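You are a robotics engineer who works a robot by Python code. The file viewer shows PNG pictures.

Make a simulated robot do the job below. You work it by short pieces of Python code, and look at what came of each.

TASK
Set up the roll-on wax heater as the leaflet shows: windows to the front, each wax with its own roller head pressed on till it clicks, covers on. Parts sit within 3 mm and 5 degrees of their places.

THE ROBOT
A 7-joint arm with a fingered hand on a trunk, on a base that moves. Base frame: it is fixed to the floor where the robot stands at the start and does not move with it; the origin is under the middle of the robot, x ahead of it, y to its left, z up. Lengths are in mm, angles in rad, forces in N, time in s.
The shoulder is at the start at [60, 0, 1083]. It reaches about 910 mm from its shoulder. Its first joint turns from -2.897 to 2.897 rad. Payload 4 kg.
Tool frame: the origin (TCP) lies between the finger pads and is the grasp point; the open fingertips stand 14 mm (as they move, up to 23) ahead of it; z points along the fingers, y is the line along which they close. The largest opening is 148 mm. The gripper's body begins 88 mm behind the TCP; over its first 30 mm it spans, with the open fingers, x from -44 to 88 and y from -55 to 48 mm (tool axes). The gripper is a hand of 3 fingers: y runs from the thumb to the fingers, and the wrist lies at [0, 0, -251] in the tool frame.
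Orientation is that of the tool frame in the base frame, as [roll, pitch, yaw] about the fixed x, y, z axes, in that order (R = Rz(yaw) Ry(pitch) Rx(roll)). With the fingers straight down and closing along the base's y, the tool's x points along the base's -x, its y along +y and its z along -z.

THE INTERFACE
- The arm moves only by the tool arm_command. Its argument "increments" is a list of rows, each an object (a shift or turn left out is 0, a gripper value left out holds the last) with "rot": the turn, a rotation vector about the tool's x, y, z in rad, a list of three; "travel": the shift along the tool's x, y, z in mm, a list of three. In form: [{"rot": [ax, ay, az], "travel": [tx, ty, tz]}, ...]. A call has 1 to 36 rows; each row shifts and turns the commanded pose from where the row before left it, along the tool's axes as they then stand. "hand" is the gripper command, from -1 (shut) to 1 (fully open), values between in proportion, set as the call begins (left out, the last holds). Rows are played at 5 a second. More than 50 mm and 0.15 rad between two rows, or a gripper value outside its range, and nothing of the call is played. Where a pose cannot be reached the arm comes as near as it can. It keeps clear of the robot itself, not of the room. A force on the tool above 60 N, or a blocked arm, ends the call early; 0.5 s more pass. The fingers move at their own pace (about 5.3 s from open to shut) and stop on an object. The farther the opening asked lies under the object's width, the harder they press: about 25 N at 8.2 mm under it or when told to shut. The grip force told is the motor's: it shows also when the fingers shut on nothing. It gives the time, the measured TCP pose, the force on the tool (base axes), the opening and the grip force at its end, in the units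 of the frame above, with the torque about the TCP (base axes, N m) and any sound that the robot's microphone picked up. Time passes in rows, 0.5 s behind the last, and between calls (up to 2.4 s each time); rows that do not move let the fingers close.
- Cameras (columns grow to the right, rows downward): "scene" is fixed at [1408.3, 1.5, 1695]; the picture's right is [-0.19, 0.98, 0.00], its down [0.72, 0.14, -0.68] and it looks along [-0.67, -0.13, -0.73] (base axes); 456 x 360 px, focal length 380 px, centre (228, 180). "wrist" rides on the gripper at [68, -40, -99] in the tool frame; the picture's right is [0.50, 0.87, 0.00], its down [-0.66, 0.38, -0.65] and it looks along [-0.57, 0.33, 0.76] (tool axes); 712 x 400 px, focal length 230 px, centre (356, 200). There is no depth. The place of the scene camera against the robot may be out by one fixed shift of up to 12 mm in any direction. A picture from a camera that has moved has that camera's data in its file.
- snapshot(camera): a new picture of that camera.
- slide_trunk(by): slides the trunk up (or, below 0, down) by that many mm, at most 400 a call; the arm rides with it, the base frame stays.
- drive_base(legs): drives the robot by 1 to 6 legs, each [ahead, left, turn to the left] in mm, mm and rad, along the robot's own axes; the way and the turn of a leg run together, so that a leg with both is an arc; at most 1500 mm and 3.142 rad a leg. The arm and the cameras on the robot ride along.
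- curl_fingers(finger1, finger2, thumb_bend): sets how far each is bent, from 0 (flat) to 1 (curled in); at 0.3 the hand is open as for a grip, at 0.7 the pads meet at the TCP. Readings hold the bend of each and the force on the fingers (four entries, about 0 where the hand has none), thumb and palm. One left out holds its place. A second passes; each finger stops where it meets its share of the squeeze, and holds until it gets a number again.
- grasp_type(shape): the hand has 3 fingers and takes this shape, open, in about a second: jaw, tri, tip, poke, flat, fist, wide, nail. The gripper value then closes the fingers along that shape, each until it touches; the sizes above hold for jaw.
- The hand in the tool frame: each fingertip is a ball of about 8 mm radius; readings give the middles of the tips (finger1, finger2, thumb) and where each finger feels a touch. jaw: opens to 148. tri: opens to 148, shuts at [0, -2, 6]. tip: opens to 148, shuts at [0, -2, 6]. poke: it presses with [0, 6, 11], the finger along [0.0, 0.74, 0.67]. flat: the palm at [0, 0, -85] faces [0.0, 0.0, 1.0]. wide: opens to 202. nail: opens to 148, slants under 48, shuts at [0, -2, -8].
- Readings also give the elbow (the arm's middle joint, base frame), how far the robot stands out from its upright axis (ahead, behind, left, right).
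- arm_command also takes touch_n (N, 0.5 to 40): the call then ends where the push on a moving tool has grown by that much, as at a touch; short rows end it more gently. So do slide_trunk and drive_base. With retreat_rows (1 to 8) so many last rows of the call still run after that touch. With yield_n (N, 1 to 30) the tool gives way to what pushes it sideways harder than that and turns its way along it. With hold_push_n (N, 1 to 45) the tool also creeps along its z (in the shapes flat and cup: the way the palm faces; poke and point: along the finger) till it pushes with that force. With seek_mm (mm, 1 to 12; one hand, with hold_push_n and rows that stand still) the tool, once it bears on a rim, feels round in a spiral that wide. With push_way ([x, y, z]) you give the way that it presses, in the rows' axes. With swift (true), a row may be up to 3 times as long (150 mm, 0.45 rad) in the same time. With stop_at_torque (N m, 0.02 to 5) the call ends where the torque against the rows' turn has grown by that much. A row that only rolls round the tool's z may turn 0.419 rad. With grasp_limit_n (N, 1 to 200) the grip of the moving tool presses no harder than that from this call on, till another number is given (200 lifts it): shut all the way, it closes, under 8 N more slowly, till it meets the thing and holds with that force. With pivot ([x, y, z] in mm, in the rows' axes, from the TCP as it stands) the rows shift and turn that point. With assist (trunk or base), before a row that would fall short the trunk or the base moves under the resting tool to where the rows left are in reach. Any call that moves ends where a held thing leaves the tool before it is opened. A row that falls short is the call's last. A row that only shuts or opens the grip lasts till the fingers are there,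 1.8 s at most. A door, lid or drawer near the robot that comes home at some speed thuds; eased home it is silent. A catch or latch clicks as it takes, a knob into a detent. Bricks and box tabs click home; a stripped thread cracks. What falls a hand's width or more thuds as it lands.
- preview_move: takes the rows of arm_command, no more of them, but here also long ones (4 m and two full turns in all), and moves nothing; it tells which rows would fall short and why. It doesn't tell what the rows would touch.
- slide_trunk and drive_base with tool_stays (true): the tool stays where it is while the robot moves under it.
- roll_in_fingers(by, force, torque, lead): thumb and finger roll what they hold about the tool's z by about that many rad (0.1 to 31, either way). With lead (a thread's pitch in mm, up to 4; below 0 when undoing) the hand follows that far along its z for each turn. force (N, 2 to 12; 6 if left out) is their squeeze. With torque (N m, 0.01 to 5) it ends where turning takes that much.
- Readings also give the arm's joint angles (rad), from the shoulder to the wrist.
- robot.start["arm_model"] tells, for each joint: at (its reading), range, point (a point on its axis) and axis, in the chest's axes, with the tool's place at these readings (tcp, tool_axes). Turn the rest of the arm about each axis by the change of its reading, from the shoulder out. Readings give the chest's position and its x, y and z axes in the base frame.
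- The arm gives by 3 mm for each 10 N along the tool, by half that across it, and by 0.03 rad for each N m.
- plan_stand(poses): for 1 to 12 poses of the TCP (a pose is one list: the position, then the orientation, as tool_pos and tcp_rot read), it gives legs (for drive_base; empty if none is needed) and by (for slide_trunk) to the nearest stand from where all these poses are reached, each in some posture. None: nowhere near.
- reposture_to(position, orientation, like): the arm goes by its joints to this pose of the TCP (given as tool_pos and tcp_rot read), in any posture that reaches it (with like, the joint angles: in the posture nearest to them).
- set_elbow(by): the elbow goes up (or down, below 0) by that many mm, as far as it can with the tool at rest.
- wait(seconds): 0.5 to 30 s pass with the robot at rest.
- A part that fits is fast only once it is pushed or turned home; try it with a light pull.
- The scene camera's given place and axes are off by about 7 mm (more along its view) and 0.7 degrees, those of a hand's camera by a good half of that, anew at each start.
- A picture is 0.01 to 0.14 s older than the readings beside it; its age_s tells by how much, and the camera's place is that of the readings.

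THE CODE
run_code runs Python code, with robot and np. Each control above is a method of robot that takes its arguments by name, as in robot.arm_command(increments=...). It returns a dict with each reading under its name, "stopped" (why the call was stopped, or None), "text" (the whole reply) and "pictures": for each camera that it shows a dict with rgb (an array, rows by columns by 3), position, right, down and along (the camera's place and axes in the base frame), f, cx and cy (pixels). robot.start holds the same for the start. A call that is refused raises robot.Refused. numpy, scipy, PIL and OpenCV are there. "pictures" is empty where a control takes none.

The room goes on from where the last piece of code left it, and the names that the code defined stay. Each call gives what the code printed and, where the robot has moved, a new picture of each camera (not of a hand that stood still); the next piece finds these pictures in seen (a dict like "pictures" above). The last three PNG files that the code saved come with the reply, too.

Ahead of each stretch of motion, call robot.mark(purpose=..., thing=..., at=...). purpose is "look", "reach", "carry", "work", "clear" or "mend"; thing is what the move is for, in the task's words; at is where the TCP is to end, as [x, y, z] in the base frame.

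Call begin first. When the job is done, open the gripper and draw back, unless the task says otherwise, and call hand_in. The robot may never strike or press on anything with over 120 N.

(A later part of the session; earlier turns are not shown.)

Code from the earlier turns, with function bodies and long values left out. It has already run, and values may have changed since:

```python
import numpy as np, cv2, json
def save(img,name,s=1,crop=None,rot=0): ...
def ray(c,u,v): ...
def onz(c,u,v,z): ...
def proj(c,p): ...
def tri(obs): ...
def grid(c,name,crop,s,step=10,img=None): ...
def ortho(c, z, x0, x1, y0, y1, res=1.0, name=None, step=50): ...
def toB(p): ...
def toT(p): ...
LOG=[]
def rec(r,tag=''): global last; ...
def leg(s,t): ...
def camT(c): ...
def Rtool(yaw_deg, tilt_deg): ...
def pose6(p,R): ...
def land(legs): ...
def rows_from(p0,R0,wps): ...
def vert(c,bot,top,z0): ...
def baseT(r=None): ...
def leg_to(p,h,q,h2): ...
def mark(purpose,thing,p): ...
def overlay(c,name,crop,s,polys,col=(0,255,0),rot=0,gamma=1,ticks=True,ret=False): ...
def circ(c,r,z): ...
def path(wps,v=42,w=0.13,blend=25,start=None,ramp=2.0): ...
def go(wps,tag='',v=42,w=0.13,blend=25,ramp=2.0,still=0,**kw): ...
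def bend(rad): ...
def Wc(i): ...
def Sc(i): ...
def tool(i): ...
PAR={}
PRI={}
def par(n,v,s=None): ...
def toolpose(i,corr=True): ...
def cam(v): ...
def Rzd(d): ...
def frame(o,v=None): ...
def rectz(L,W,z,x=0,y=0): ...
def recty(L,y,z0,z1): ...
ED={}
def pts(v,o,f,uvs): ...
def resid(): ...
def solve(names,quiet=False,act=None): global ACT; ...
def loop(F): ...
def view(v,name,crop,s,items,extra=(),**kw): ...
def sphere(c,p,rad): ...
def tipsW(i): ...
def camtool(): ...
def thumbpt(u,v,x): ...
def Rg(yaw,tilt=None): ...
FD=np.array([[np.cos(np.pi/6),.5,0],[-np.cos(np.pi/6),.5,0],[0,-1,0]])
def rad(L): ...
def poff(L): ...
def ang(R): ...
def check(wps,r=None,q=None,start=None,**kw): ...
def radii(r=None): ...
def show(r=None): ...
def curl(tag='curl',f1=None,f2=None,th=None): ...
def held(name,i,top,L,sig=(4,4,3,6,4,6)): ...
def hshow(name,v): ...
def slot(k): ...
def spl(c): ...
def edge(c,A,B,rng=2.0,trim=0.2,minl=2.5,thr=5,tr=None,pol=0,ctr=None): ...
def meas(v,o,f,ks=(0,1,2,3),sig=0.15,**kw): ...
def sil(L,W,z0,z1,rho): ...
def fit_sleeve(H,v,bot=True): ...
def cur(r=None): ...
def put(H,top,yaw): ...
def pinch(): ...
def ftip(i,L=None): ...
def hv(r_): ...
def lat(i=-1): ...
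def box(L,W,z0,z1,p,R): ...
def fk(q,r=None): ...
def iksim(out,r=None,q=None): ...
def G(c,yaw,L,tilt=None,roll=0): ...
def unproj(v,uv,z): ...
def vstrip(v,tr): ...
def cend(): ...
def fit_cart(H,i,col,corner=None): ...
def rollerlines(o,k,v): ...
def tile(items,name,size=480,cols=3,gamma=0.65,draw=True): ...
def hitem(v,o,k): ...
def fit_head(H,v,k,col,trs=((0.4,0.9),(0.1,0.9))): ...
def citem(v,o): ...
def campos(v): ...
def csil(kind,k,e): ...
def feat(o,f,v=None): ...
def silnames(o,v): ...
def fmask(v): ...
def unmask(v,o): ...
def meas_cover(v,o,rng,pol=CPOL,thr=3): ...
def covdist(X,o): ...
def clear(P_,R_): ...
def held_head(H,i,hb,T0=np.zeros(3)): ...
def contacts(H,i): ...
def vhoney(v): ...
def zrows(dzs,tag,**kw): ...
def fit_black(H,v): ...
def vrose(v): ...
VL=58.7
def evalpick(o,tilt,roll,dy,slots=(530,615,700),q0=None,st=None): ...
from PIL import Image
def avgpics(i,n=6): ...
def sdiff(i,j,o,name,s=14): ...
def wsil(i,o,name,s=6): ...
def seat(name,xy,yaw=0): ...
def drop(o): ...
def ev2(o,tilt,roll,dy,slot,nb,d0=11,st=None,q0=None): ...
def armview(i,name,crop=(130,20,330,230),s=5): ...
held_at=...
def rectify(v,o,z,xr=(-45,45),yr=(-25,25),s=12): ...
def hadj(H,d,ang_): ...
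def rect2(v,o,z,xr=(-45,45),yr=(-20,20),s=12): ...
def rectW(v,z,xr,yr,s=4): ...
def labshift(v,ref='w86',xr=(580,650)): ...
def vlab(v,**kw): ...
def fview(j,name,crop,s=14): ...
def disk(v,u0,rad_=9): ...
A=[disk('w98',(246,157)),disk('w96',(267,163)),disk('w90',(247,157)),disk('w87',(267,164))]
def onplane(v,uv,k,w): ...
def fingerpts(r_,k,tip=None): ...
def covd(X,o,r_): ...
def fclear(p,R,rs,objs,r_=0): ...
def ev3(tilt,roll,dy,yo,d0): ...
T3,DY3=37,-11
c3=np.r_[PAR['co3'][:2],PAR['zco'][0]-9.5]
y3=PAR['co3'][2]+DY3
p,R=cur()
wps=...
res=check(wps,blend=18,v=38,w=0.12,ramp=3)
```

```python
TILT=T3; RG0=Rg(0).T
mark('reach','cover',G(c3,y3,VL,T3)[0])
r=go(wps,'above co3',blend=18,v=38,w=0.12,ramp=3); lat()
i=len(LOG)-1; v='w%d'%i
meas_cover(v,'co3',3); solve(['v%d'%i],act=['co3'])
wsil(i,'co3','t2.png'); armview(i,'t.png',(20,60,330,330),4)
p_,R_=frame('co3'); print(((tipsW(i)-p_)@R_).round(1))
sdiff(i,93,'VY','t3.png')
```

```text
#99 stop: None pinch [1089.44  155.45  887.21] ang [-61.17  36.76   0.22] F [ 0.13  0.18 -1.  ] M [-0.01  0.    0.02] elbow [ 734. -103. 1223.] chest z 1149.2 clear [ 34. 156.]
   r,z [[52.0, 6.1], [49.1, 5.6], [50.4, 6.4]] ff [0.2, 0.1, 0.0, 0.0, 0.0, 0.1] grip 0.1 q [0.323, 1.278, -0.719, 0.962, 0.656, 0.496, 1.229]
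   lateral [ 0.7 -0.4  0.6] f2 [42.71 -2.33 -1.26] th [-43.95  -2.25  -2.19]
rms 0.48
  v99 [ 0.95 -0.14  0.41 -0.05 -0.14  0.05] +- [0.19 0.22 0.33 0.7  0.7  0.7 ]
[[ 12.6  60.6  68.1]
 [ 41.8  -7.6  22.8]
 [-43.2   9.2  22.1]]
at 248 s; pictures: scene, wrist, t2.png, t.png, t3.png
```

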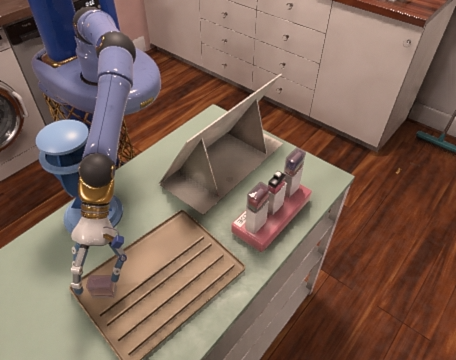

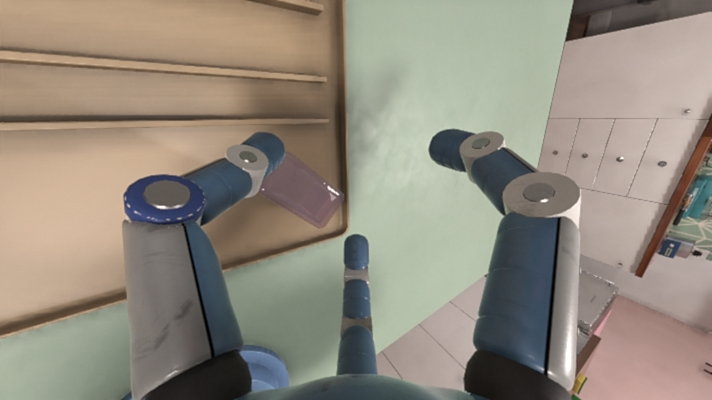

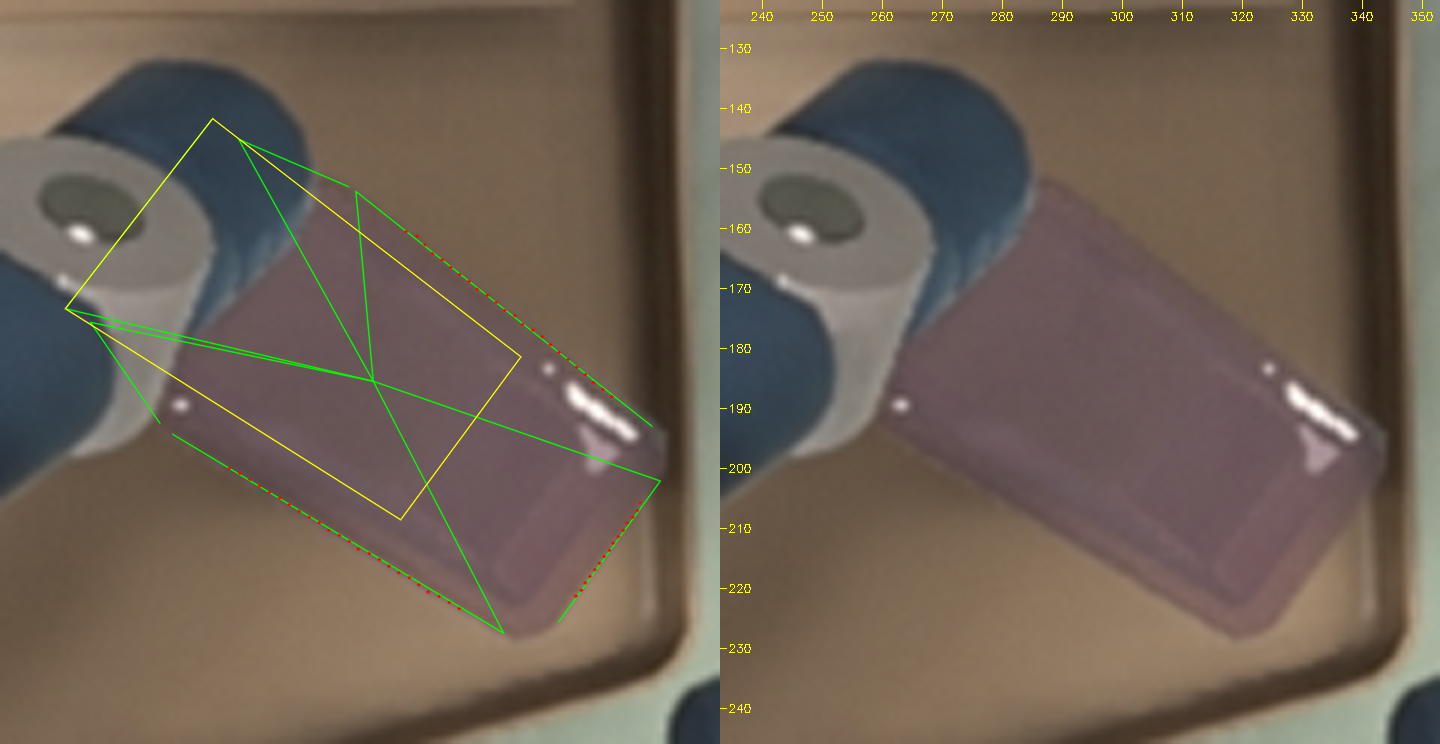

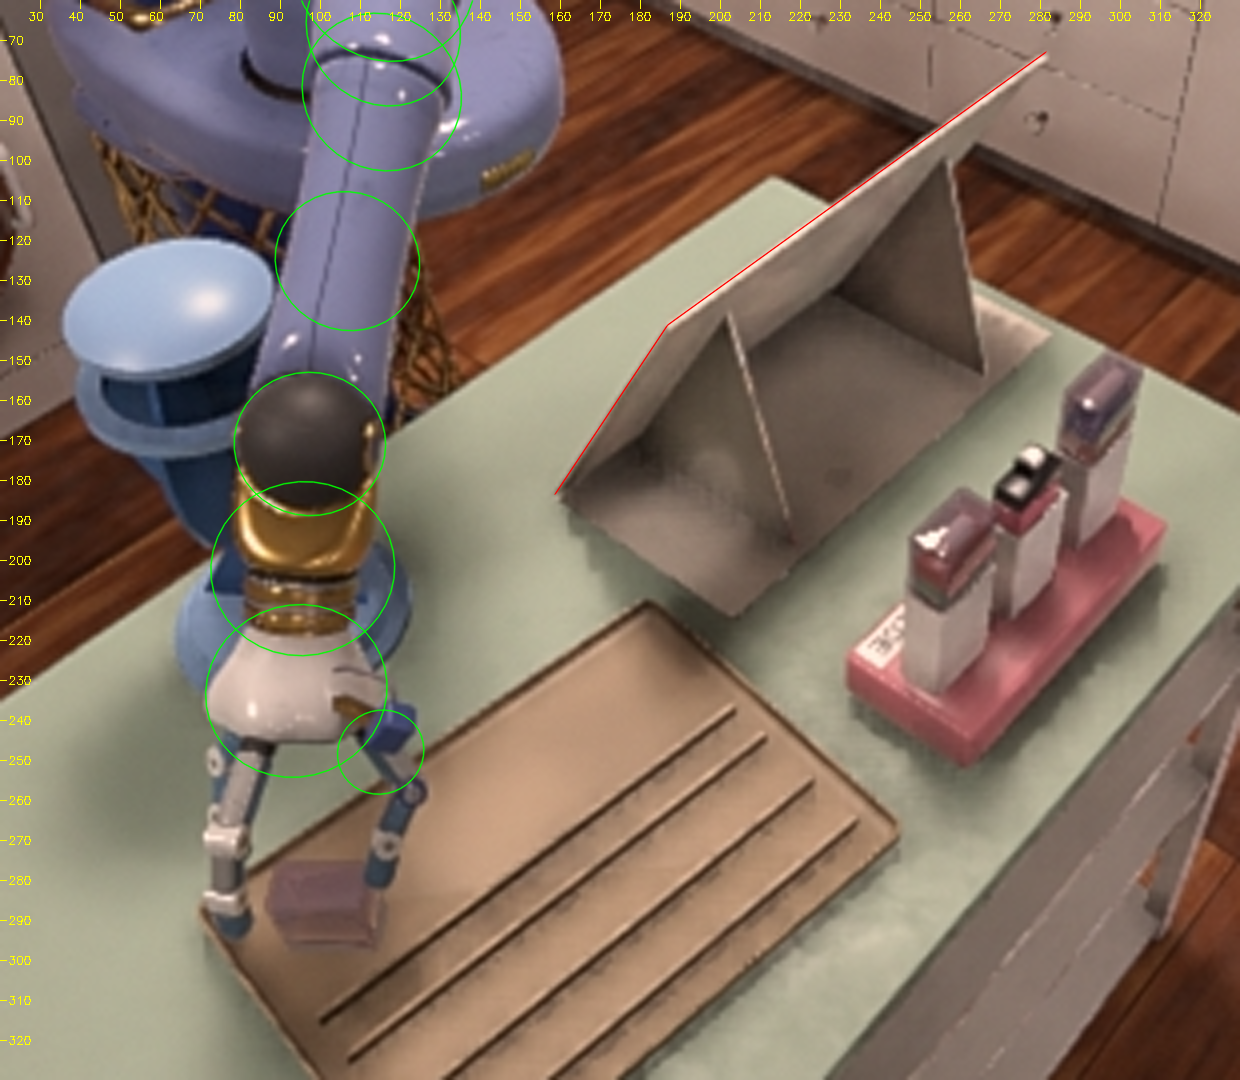

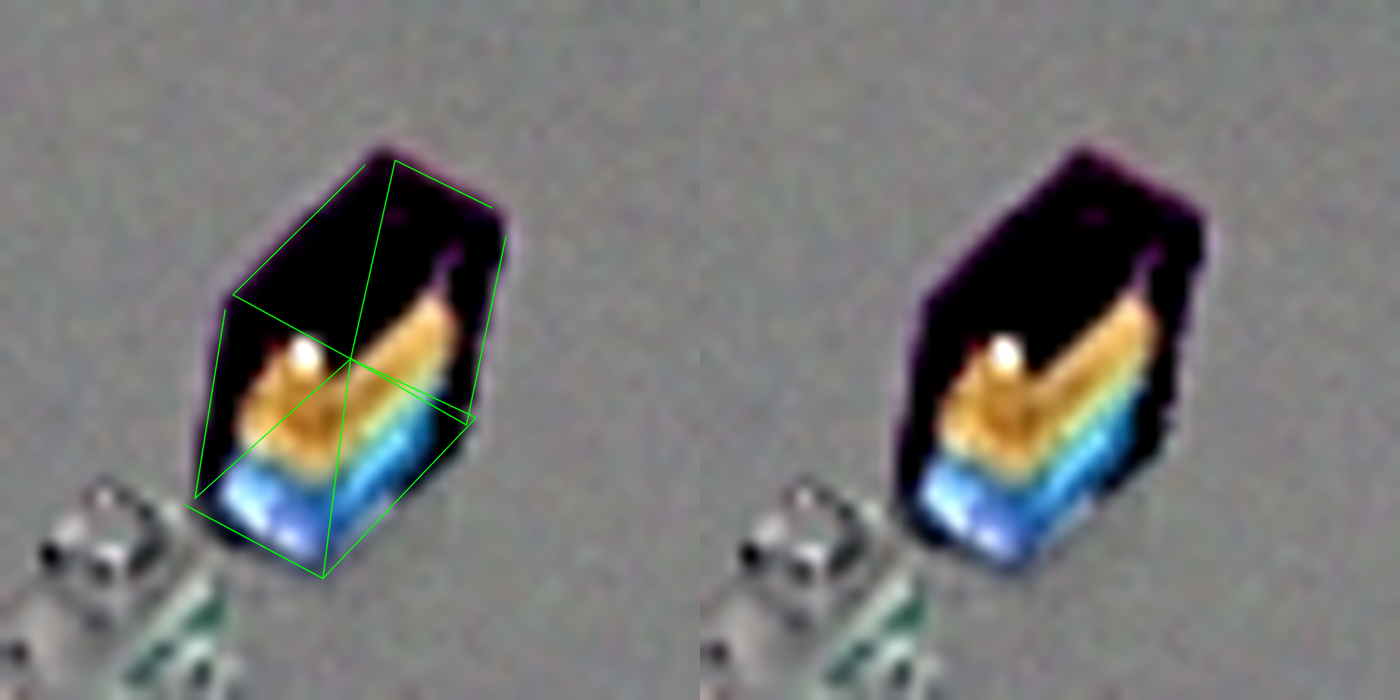

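```python
tg=G(c3+Rzd(PAR['co3'][2])@[0.3,0.8,-0.5],y3,VL,T3)
check([tg],v=5)
r=go([tg],'down co3',v=5,touch_n=4); lat()
i=len(LOG)-1; v='w%d'%i
meas_cover(v,'co3',4); solve(['v%d'%i],act=['co3']); p_,R_=frame('co3'); tp=((tipsW(i)-p_)@R_).round(1); print(tp)
if r['stopped'] is None and max(r['finger forces'])<0.6 and abs(tp[1:,1].mean()+2.3)<1.6 and -14<tp[1:,2].mean()<-9.5:
    r=curl('grip',f2=37.5,th=39); lat()
    i=len(LOG)-1; v='w%d'%i
    held_at('HV3','co3',i-1,dyaw=2.5)
    wsil(i,'HV3','t2.png'); sdiff(i,i-1,'HV3','t3.png')
```

```text
rows 9 clear blue/leaf [ 25. 143.] max reach 620 end elbow [ 737. -101. 1200.] q [ 0.33  1.34 -0.71  0.95  0.67  0.44  1.24]
#100 stop: None pinch [1088.65  153.4   854.61] ang [-61.04  37.36  -0.1 ] F [-0.19 -0.9   0.  ] M [-0.01  0.04 -0.02] elbow [ 736. -103. 1200.] chest z 1149.2 clear [ 26. 143.]
   r,z [[52.0, 6.1], [49.1, 5.6], [50.4, 6.4]] ff [0.0, 0.1, 0.0, 0.1, 0.0, 0.1] grip 0.1 q [0.323, 1.332, -0.707, 0.962, 0.665, 0.435, 1.237]
   lateral [ 0.7 -0.4  0.6] f2 [42.71 -2.33 -1.26] th [-43.95  -2.25  -2.19]
rms 0.47
  v100 [-0.16  0.52  0.03  0.05  0.03  0.05] +- [0.18 0.21 0.36 0.7  0.7  0.7 ]
[[ 12.   57.9  35.7]
 [ 41.7  -9.9 -10. ]
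 [-43.4   6.7 -11.1]]
#101 stop: None pinch [1088.85  153.2   854.36] ang [-61.09  37.33  -0.22] F [0.02 0.81 1.2 ] M [-0.02 -0.    0.  ] elbow [ 736. -103. 1200.] chest z 1149.2 clear [ 26. 143.]
   r,z [[52.0, 6.1], [40.0, 6.2], [40.3, 5.5]] ff [0.0, 11.4, 0.1, 0.1, 11.4, 0.0] grip 11.0 q [0.323, 1.333, -0.707, 0.962, 0.665, 0.435, 1.237]
    {'mean force': [-0.11, -0.03, 0.01], 'touch': [None, [-32.1, 16.0, 5.4], [-1.8, -35.0, 7.1]]}
   lateral [ 0.7 -0.6 -0.4] f2 [34.95  1.74  1.06] th [-34.7    0.55   1.04]
at 252 s; pictures: scene, wrist, t2.png, t3.png
```

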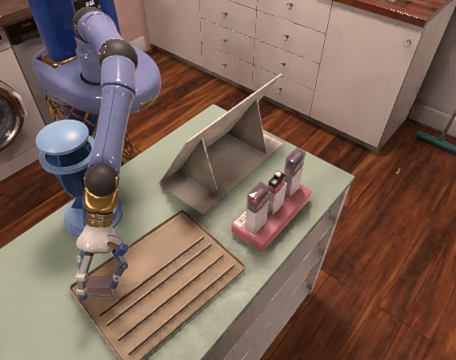

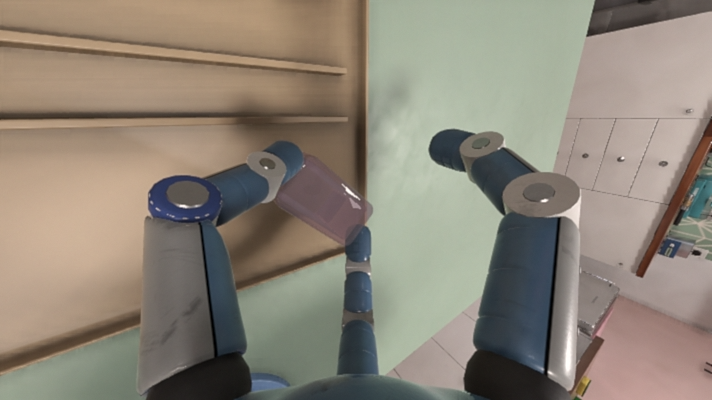

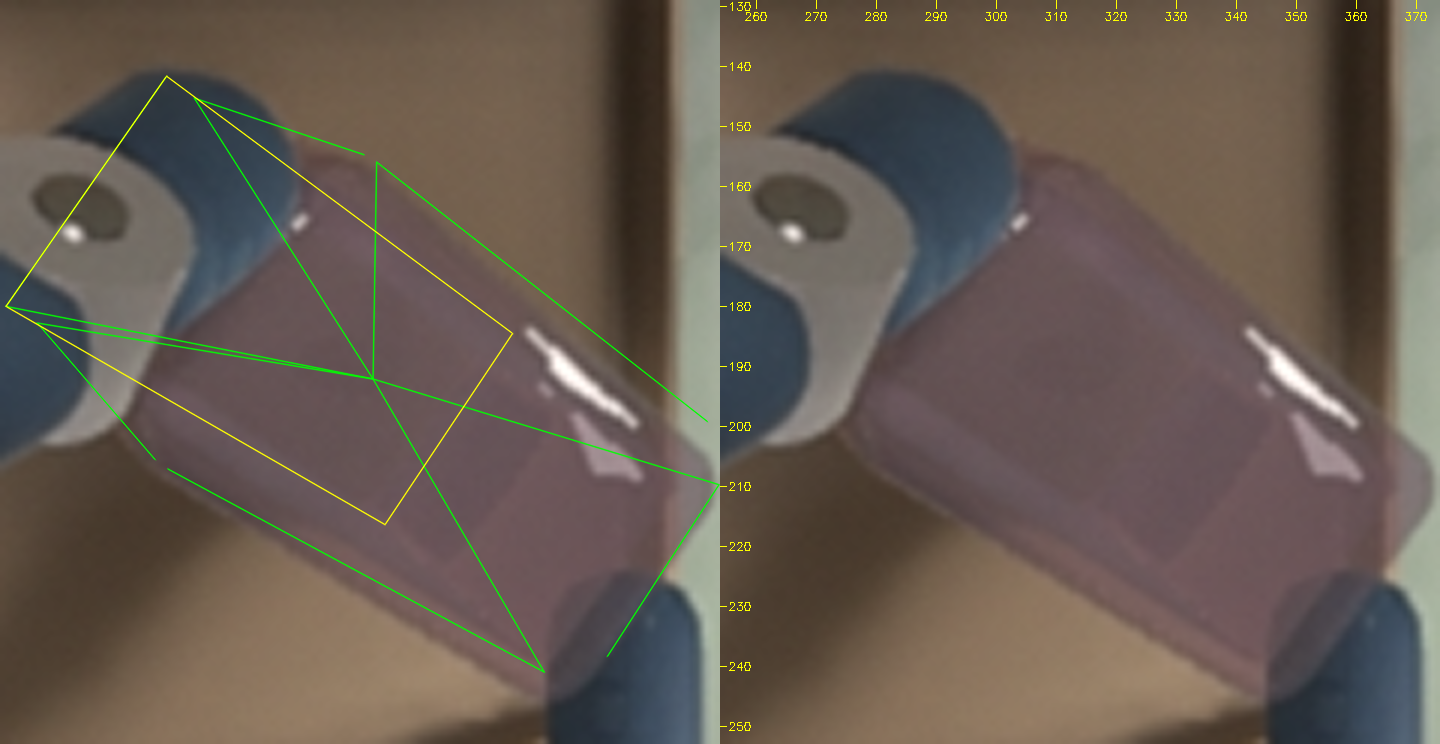

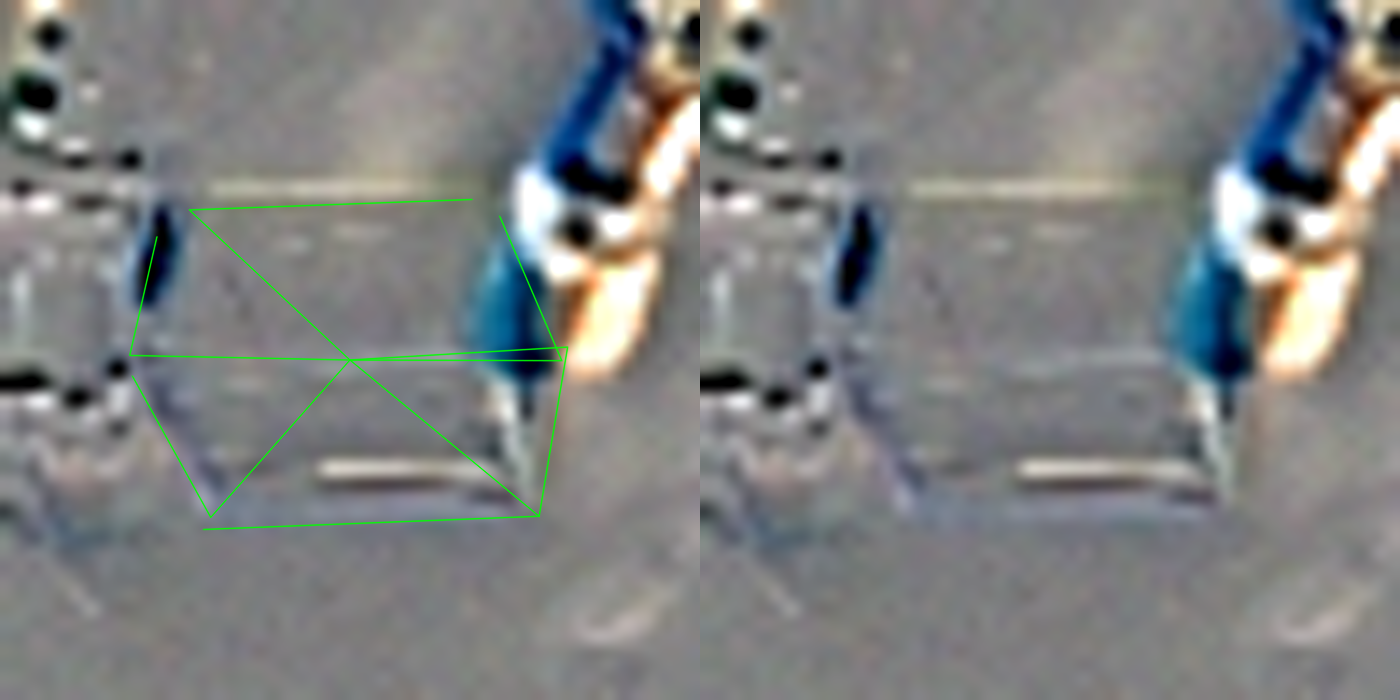

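```python
PAR['v%d'%i]=PAR['v%d'%(i-1)].copy()
hadj('HV3',[0,-1,0],[0,0,-1.8]); par('HV3',PAR['HV3'],[1,2,1,1.5,1,3])
for rng in (4,3): meas_cover(v,'HV3',rng); solve(['HV3'],act=['HV3'])
hshow('HV3',v); contacts('HV3',i)
TR=[615.0,333.7]
p,R=cur()
wps=[(p+[0,5,75],R),put('HV3',[1020,195,1000],-45),put('HV3',[800,275,1052],-12),put('HV3',[665,292,1055],0),put('HV3',[*TR,1051],0)]
res=check(wps,blend=20,v=36,w=0.11,ramp=2.5)
cl=np.array([clear(P_,R_) for q,P_,R_ in res]); print(cl.round().T)
assert cl.min()>24
mark('carry','cover',put('HV3',[*TR,989.5],0)[0])
r=go(wps,'cover above rose',blend=20,v=36,w=0.11,ramp=2.5); lat()
i=len(LOG)-1; v='w%d'%i
vstrip(v,(0.03,0.3)); meas(v,'heat','strip',(3,),rng=3); unmask(v,'heat'); solve(['v%d'%i],act=['heat']); hshow('HV3',v)
view(v,'t.png',(100,0,400,270),4,[('heat','strip'),('SY','out'),('SR','out')]); wsil(i,'HV3','t2.png'); sdiff(i,101,'HV3','t3.png')
```

```text
rms 0.52
  HV3 [  0.57 -13.01  -7.52  -0.33  -0.01   9.65] +- [0.62 0.24 0.55 1.46 0.9  0.61]
rms 0.52
  HV3 [  0.61 -13.04  -7.61  -0.32  -0.05   9.57] +- [0.62 0.24 0.55 1.48 0.9  0.59]
HV3 rel [ 0.45 -0.92 -0.17  0.04 -0.17 -2.11] world top [1089.42  153.47  864.55] ypr [-51.52  -0.03  -0.29]
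   tips in part frame [[34.1, -4.5, -9.1], [-34.8, 5.9, -9.1]]
rows 20 clear blue/leaf [28. 73.] max reach 619 end elbow [ 545. -120. 1316.] q [-0.28  0.96 -0.54  0.99  0.49  0.64  1.  ]
[[ 28.  35.  52.  74.  93. 106. 117. 130. 146. 164. 182. 203. 225. 245. 266. 288. 313. 332. 330. 329.]
 [144. 151. 163. 167. 166. 164. 145. 127. 109.  94.  82.  75.  73.  73.  76.  80.  86. 100. 110. 114.]]
#102 stop: None pinch [ 613.06  330.73 1041.64] ang [-9.64 36.89  0.42] F [-0.53 -0.06  0.2 ] M [-0.01 -0.03  0.03] elbow [ 545. -121. 1318.] chest z 1148.8 clear [329. 113.]
   r,z [[52.0, 6.1], [40.8, 5.8], [40.5, 6.4]] ff [0.1, 11.8, 0.1, 0.1, 11.9, 0.0] grip 12.1 q [-0.276, 0.956, -0.539, 0.998, 0.49, 0.648, 0.997]
    {'touch': [None, [-33.3, 15.8, 5.3], [-1.9, -36.0, 6.7]]}
   lateral [0.7 0.3 0. ] f2 [35.24  0.61  0.71] th [-35.07   1.29   0.47]
rms 0.36
  v102 [ 1.05  0.27 -0.25  0.22 -0.77  0.04] +- [0.18 0.18 0.39 0.66 0.65 0.69]
HV3 rel [ 0.45 -0.92 -0.17  0.04 -0.17 -2.11] world top [ 614.89  331.48 1051.54] ypr [-0.07 -0.34  0.36]
at 256 s; pictures: scene, wrist, t.png, t2.png, t3.png
```

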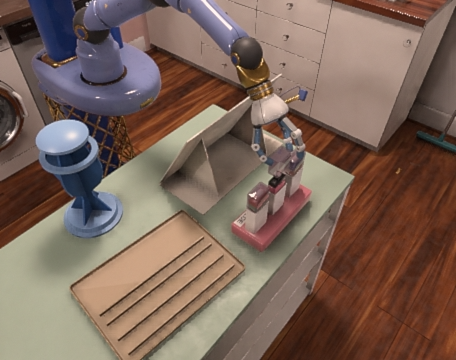

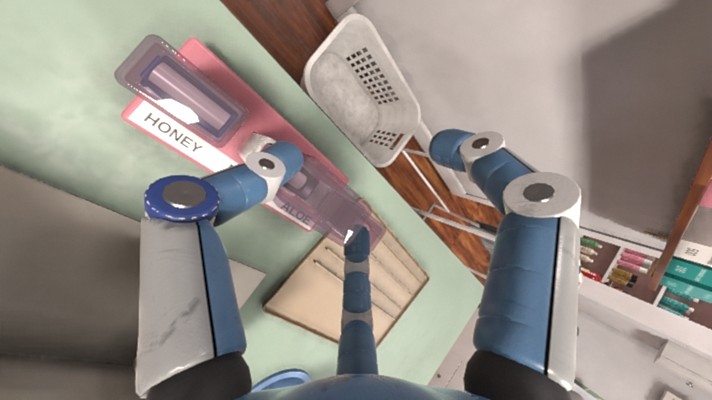

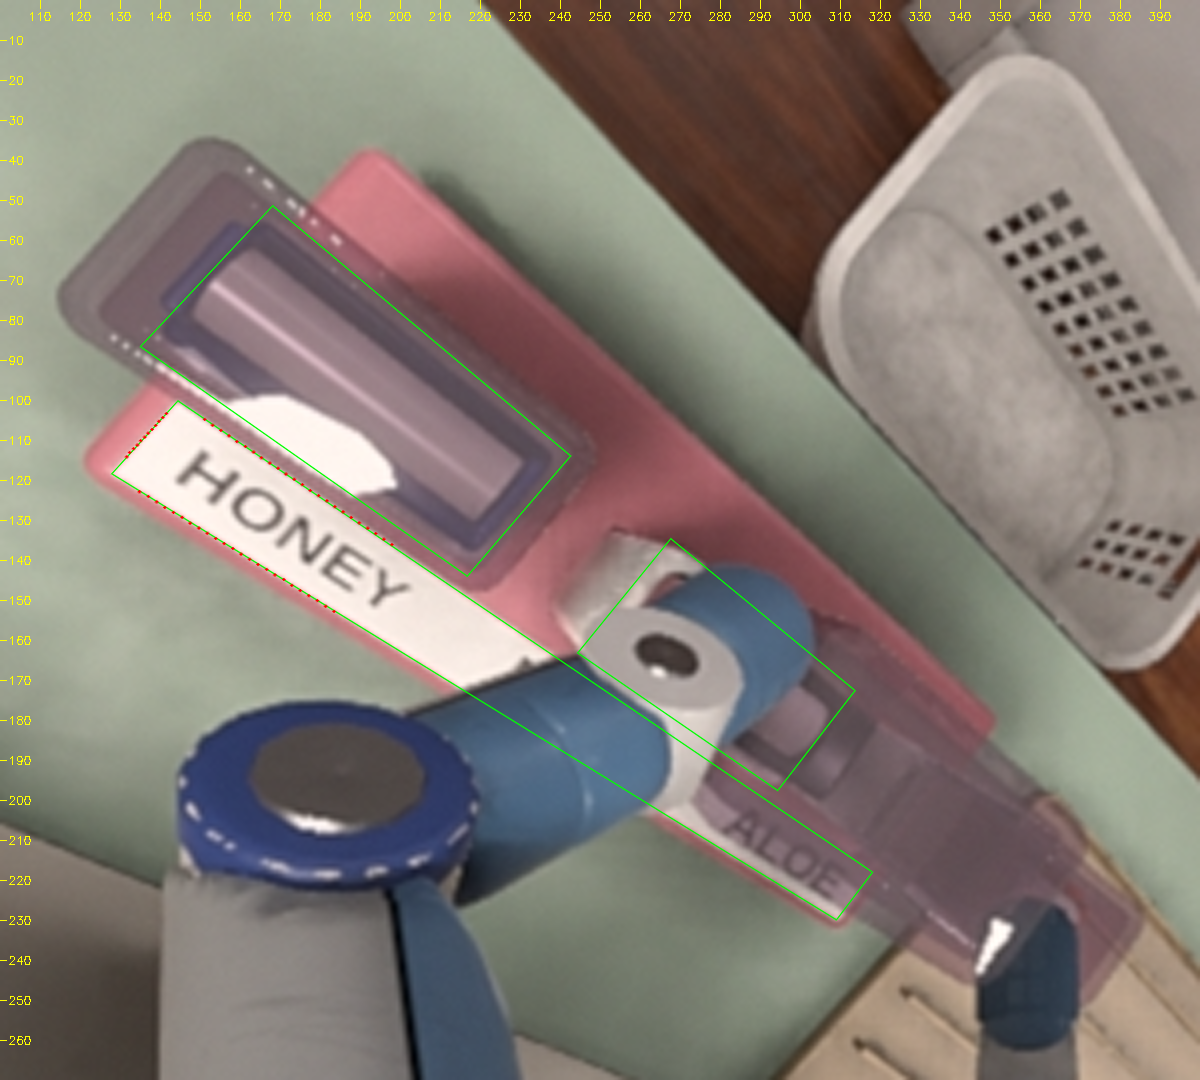

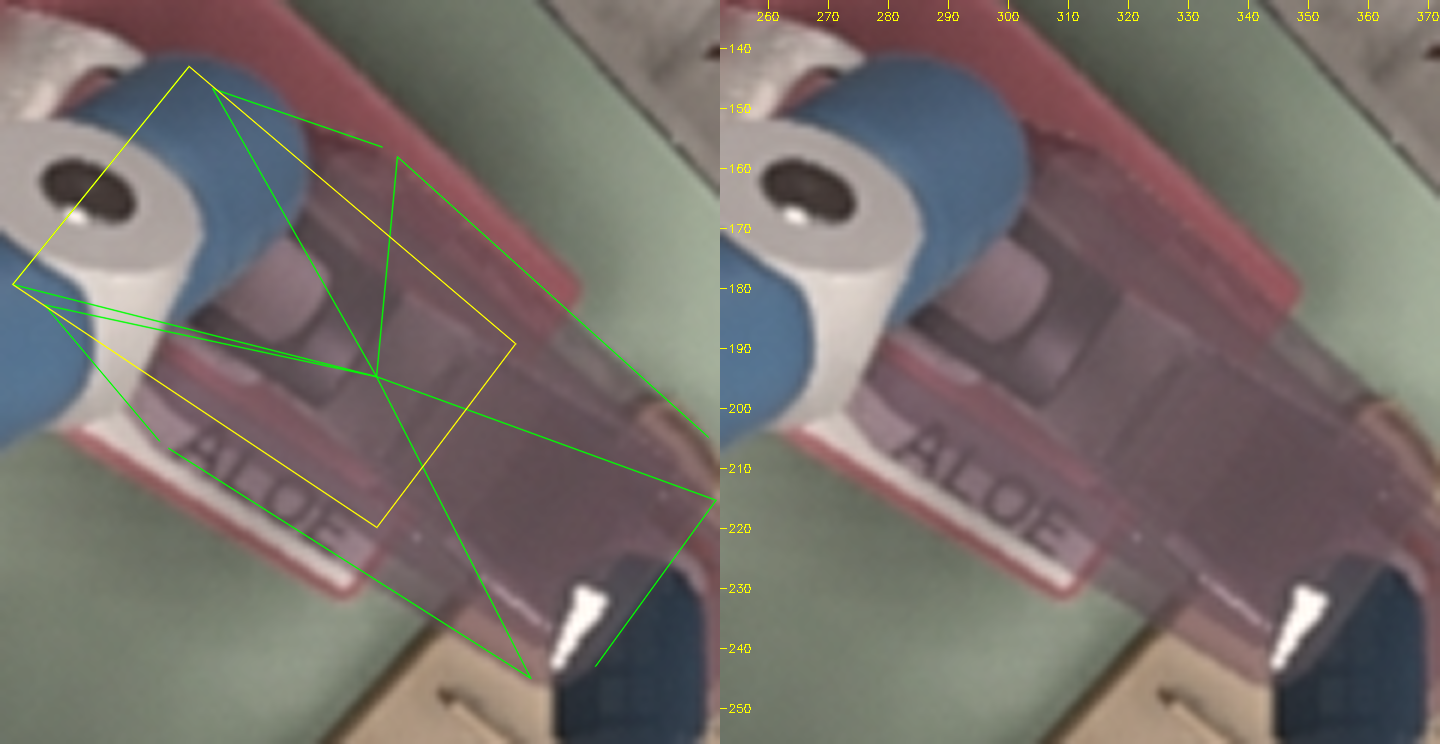

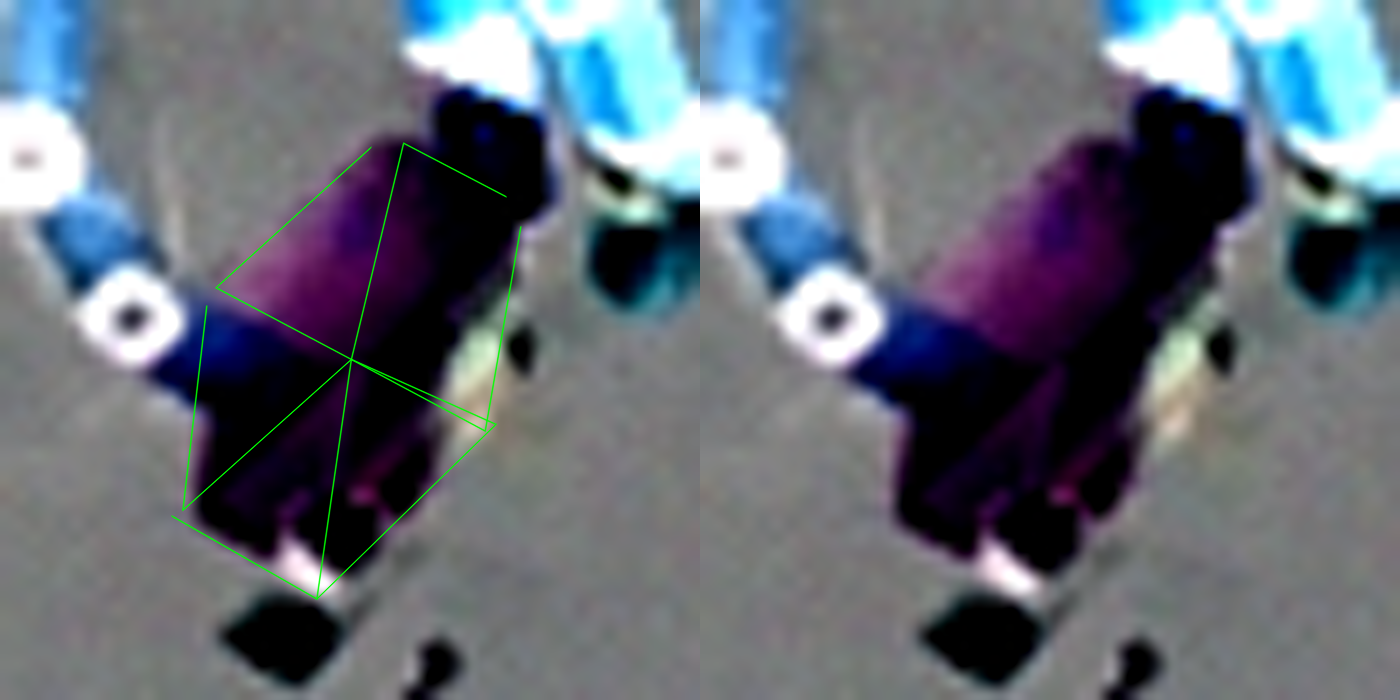

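```python
drop('VY'); seat('VY',[528.8,333.6],0.8); meas_cover(v,'VY',3,pol=(-0.5,-1,-0.3)); solve(['VY'],act=['VY'])
drop('HV3'); par('HV3',PAR['HV3'],[0.7,2,1,3,1.5,3])
meas_cover(v,'HV3',3,pol=(-0.7,-1,-0.3)); print([k for k in ED if k[1]=='HV3'])
solve(['HV3'],act=['HV3']); hshow('HV3',v); contacts('HV3',i)
Image.fromarray(np.concatenate([rectify('w100','co3',-58.7,yr=(-20,20)),rectify(v,'HV3',-58.7,yr=(-20,20)),rect2(v,'VR',963.6-989.7)],0)).save('t.png')
wsil(i,'HV3','t2.png'); sdiff(i,101,'HV3','t3.png'); print(campos(v))
```

```text
rms 0.53
  VY [530.35 333.4  990.48   0.97   0.04   0.01] +- [0.18 0.14 0.59 0.56 0.7  0.69]
[('w102', 'HV3', 'cst0', 0), ('w102', 'HV3', 'cst1', 0), ('w102', 'HV3', 'cst2', 0), ('w102', 'HV3', 'csv3', 0)]
rms 0.52
  HV3 [ -0.11 -13.53  -7.54  -1.26   1.26  10.11] +- [0.48 0.3  0.53 2.27 1.15 0.52]
HV3 rel [-0.72 -0.49  0.07 -0.95  1.31  0.55] world top [ 614.1   331.11 1051.62] ypr [ 0.46 -1.17  1.75]
   tips in part frame [[35.1, -5.5, -8.8], [-34.0, 7.5, -10.4]]
[ 543.19  329.61 1162.39]
at 256 s; pictures: t.png, t2.png, t3.png
```

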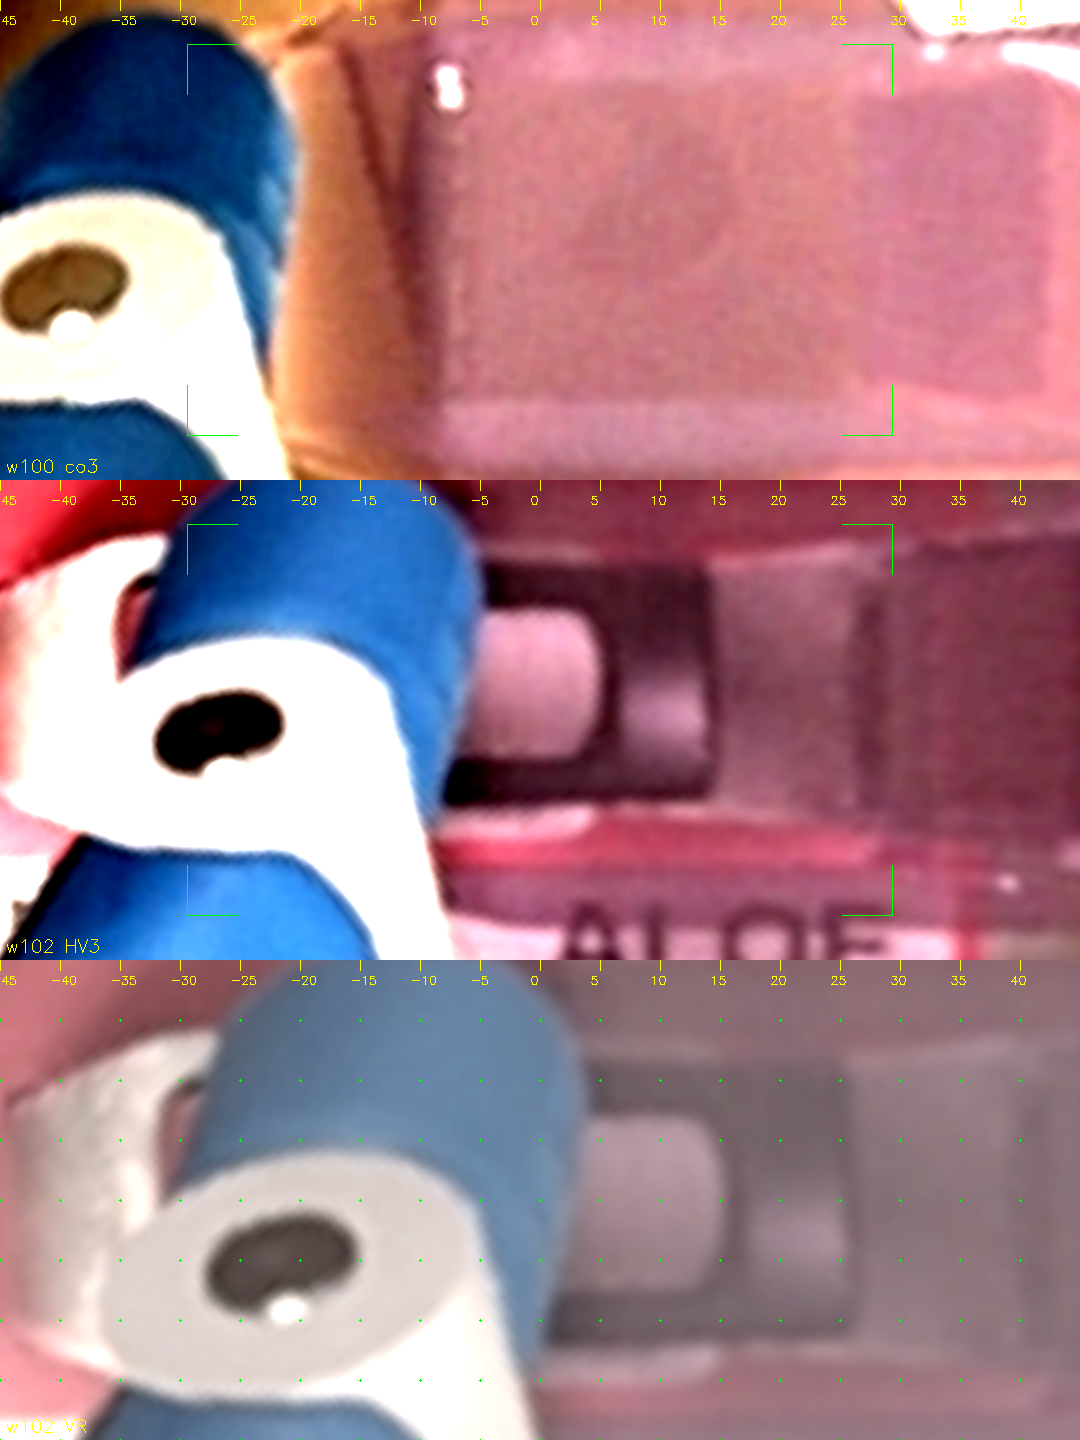

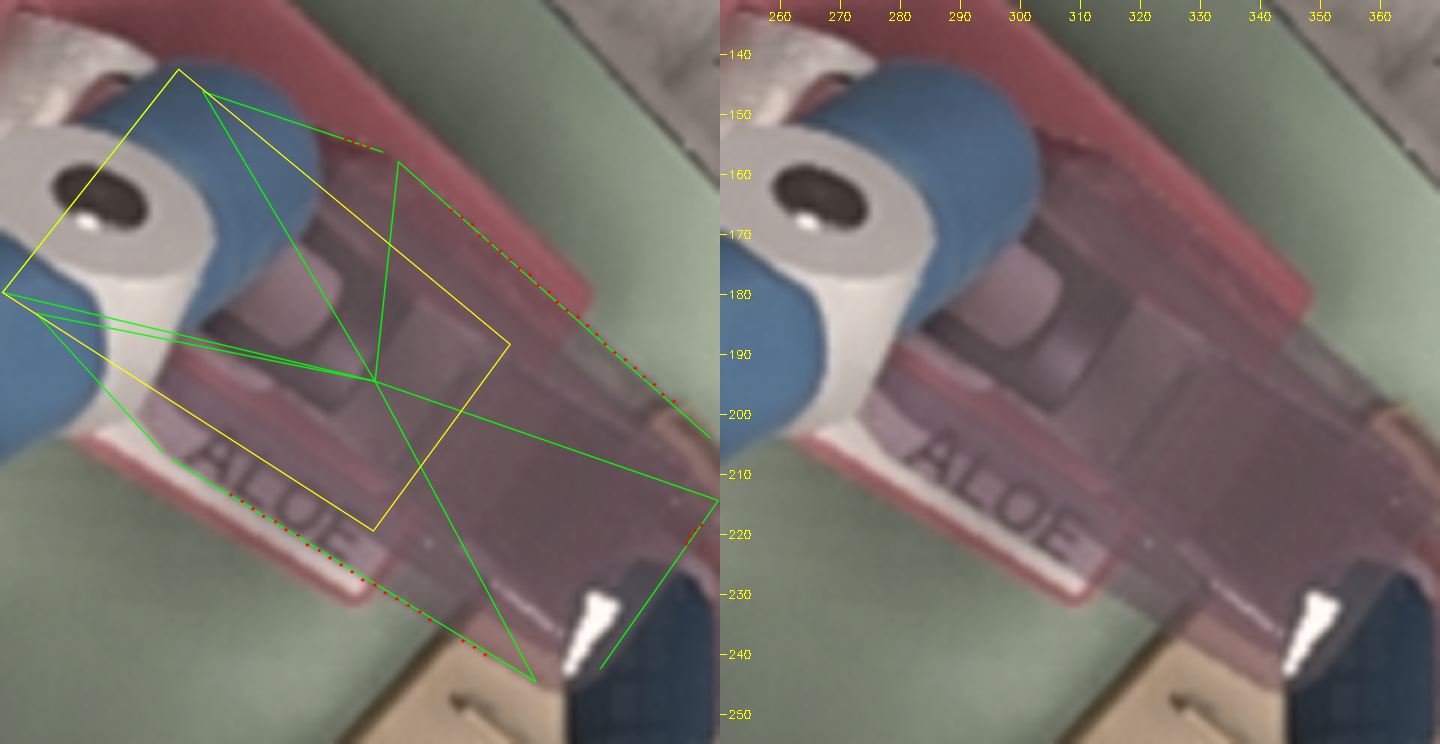

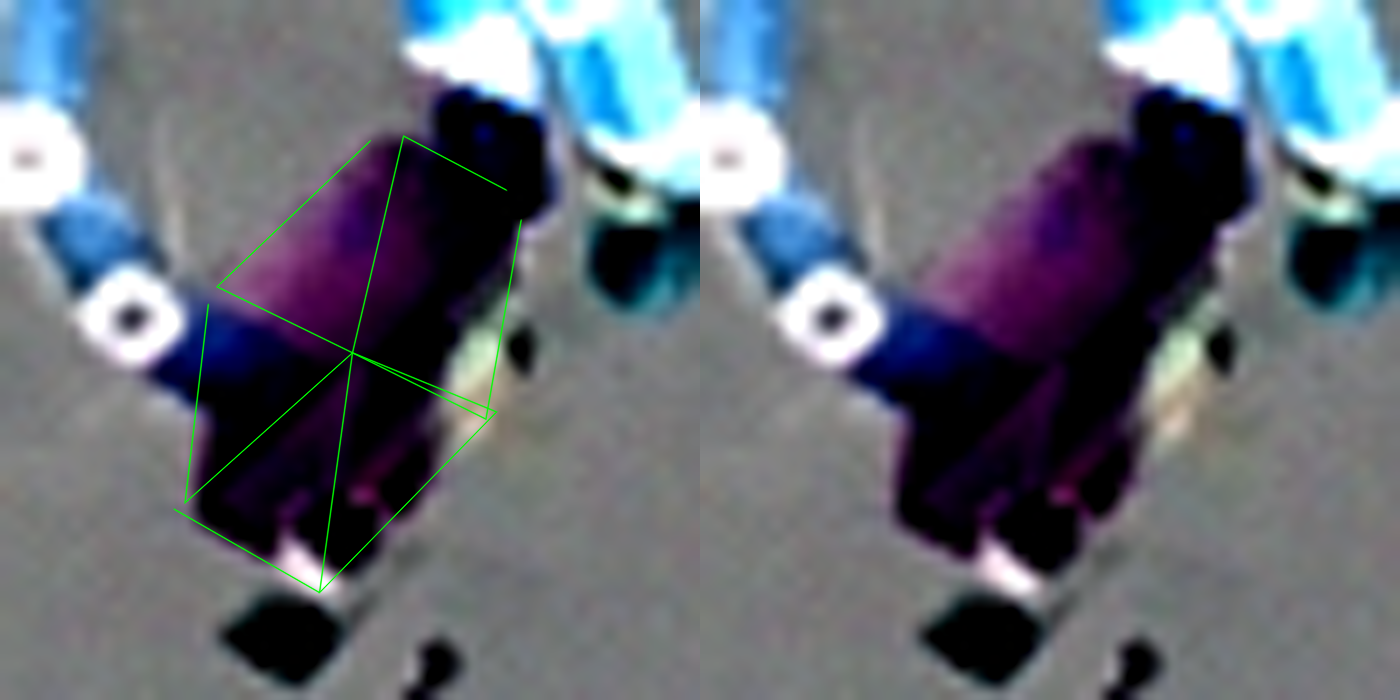

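```python
def avgw(n=12):
    A=[robot.snapshot(camera='wrist')['pictures']['wrist']['rgb'].astype(float) for _ in range(n)]
    return np.mean(A,0)
Wm=avgw(); LOG[i]['pictures']['wrist']['rgb']=np.round(Wm).astype(np.uint8)
Sm=np.mean([robot.snapshot(camera='scene')['pictures']['scene']['rgb'].astype(float) for _ in range(6)],0)
def rect3(img,v,o,z,xr=(-15,75),yr=(-28,28),s=12,gain=700):
    p,R=frame(o,v); c=cam(v); xs=np.arange(xr[0],xr[1],1/s); ys=np.arange(yr[1],yr[0],-1/s); X,Y=np.meshgrid(xs,ys)
    uv=proj(c,(np.stack([X,Y,X*0+z],-1).reshape(-1,3))@R.T+p).reshape(X.shape+(2,)).astype(np.float32)-.5
    im=cv2.remap(img.astype(np.float32),uv[...,0],uv[...,1],cv2.INTER_CUBIC)
    m=cv2.GaussianBlur(np.minimum(im,160),(0,0),30); im=np.clip(128+(im/m-1)*gain,0,255).astype(np.uint8).copy()
    for x in range(xr[0],xr[1],5):
        u=int((x-xr[0])*s); cv2.putText(im,str(x),(u-10,14),0,0.4,(255,255,0),1)
        for y in (-13.2,13.2): cv2.circle(im,(u,int((yr[1]-y)*s)),2,(0,255,0),-1)
    for y in range(-10,11,5): cv2.circle(im,(int((27-xr[0])*s),int((yr[1]-y)*s)),2,(0,255,0),-1)
    return im
keep=PAR['HV3'].copy(); PAR['HV3']=PRI['HV3'][0].copy()
Image.fromarray(np.concatenate([rect3(cam('w101')['rgb'],'w101','HV3',-58.7),rect3(Wm,v,'HV3',-58.7)],0)).save('t.png')
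def sratio(a,j,v,o,name,s=16):
    b=LOG[j]['pictures']['scene']['rgb'].astype(float); g=np.median((a/np.maximum(b,1))[10:80,300:450],axis=(0,1)); L=np.log((a/g+3)/(b+3))
    d=np.clip(128+L*230,0,255).astype(np.uint8); c=cam(v); c['rgb']=d; p,R=frame(o,v); m=proj(c,p-[0,0,29]).astype(int)
    polys=[feat(o,f,v)[:2] for f in silnames(o,v)]; crop=(m[0]-22,m[1]-22,m[0]+22,m[1]+22); c2=dict(c); c2['rgb']=a.round().astype(np.uint8)
    return np.concatenate([overlay(c,'',crop,s,polys,gamma=1,ticks=False,ret=True),overlay(c2,'',crop,s,polys,gamma=1,ticks=False,ret=True)],1)
Image.fromarray(np.concatenate([sratio(Sm,101,'s%d'%i,'HV3',''),sratio(cam('s86')['rgb'].astype(float),85,'s86','HV2','')],0)).save('t2.png')
```

```text
at 256 s; pictures: t.png, t2.png
```

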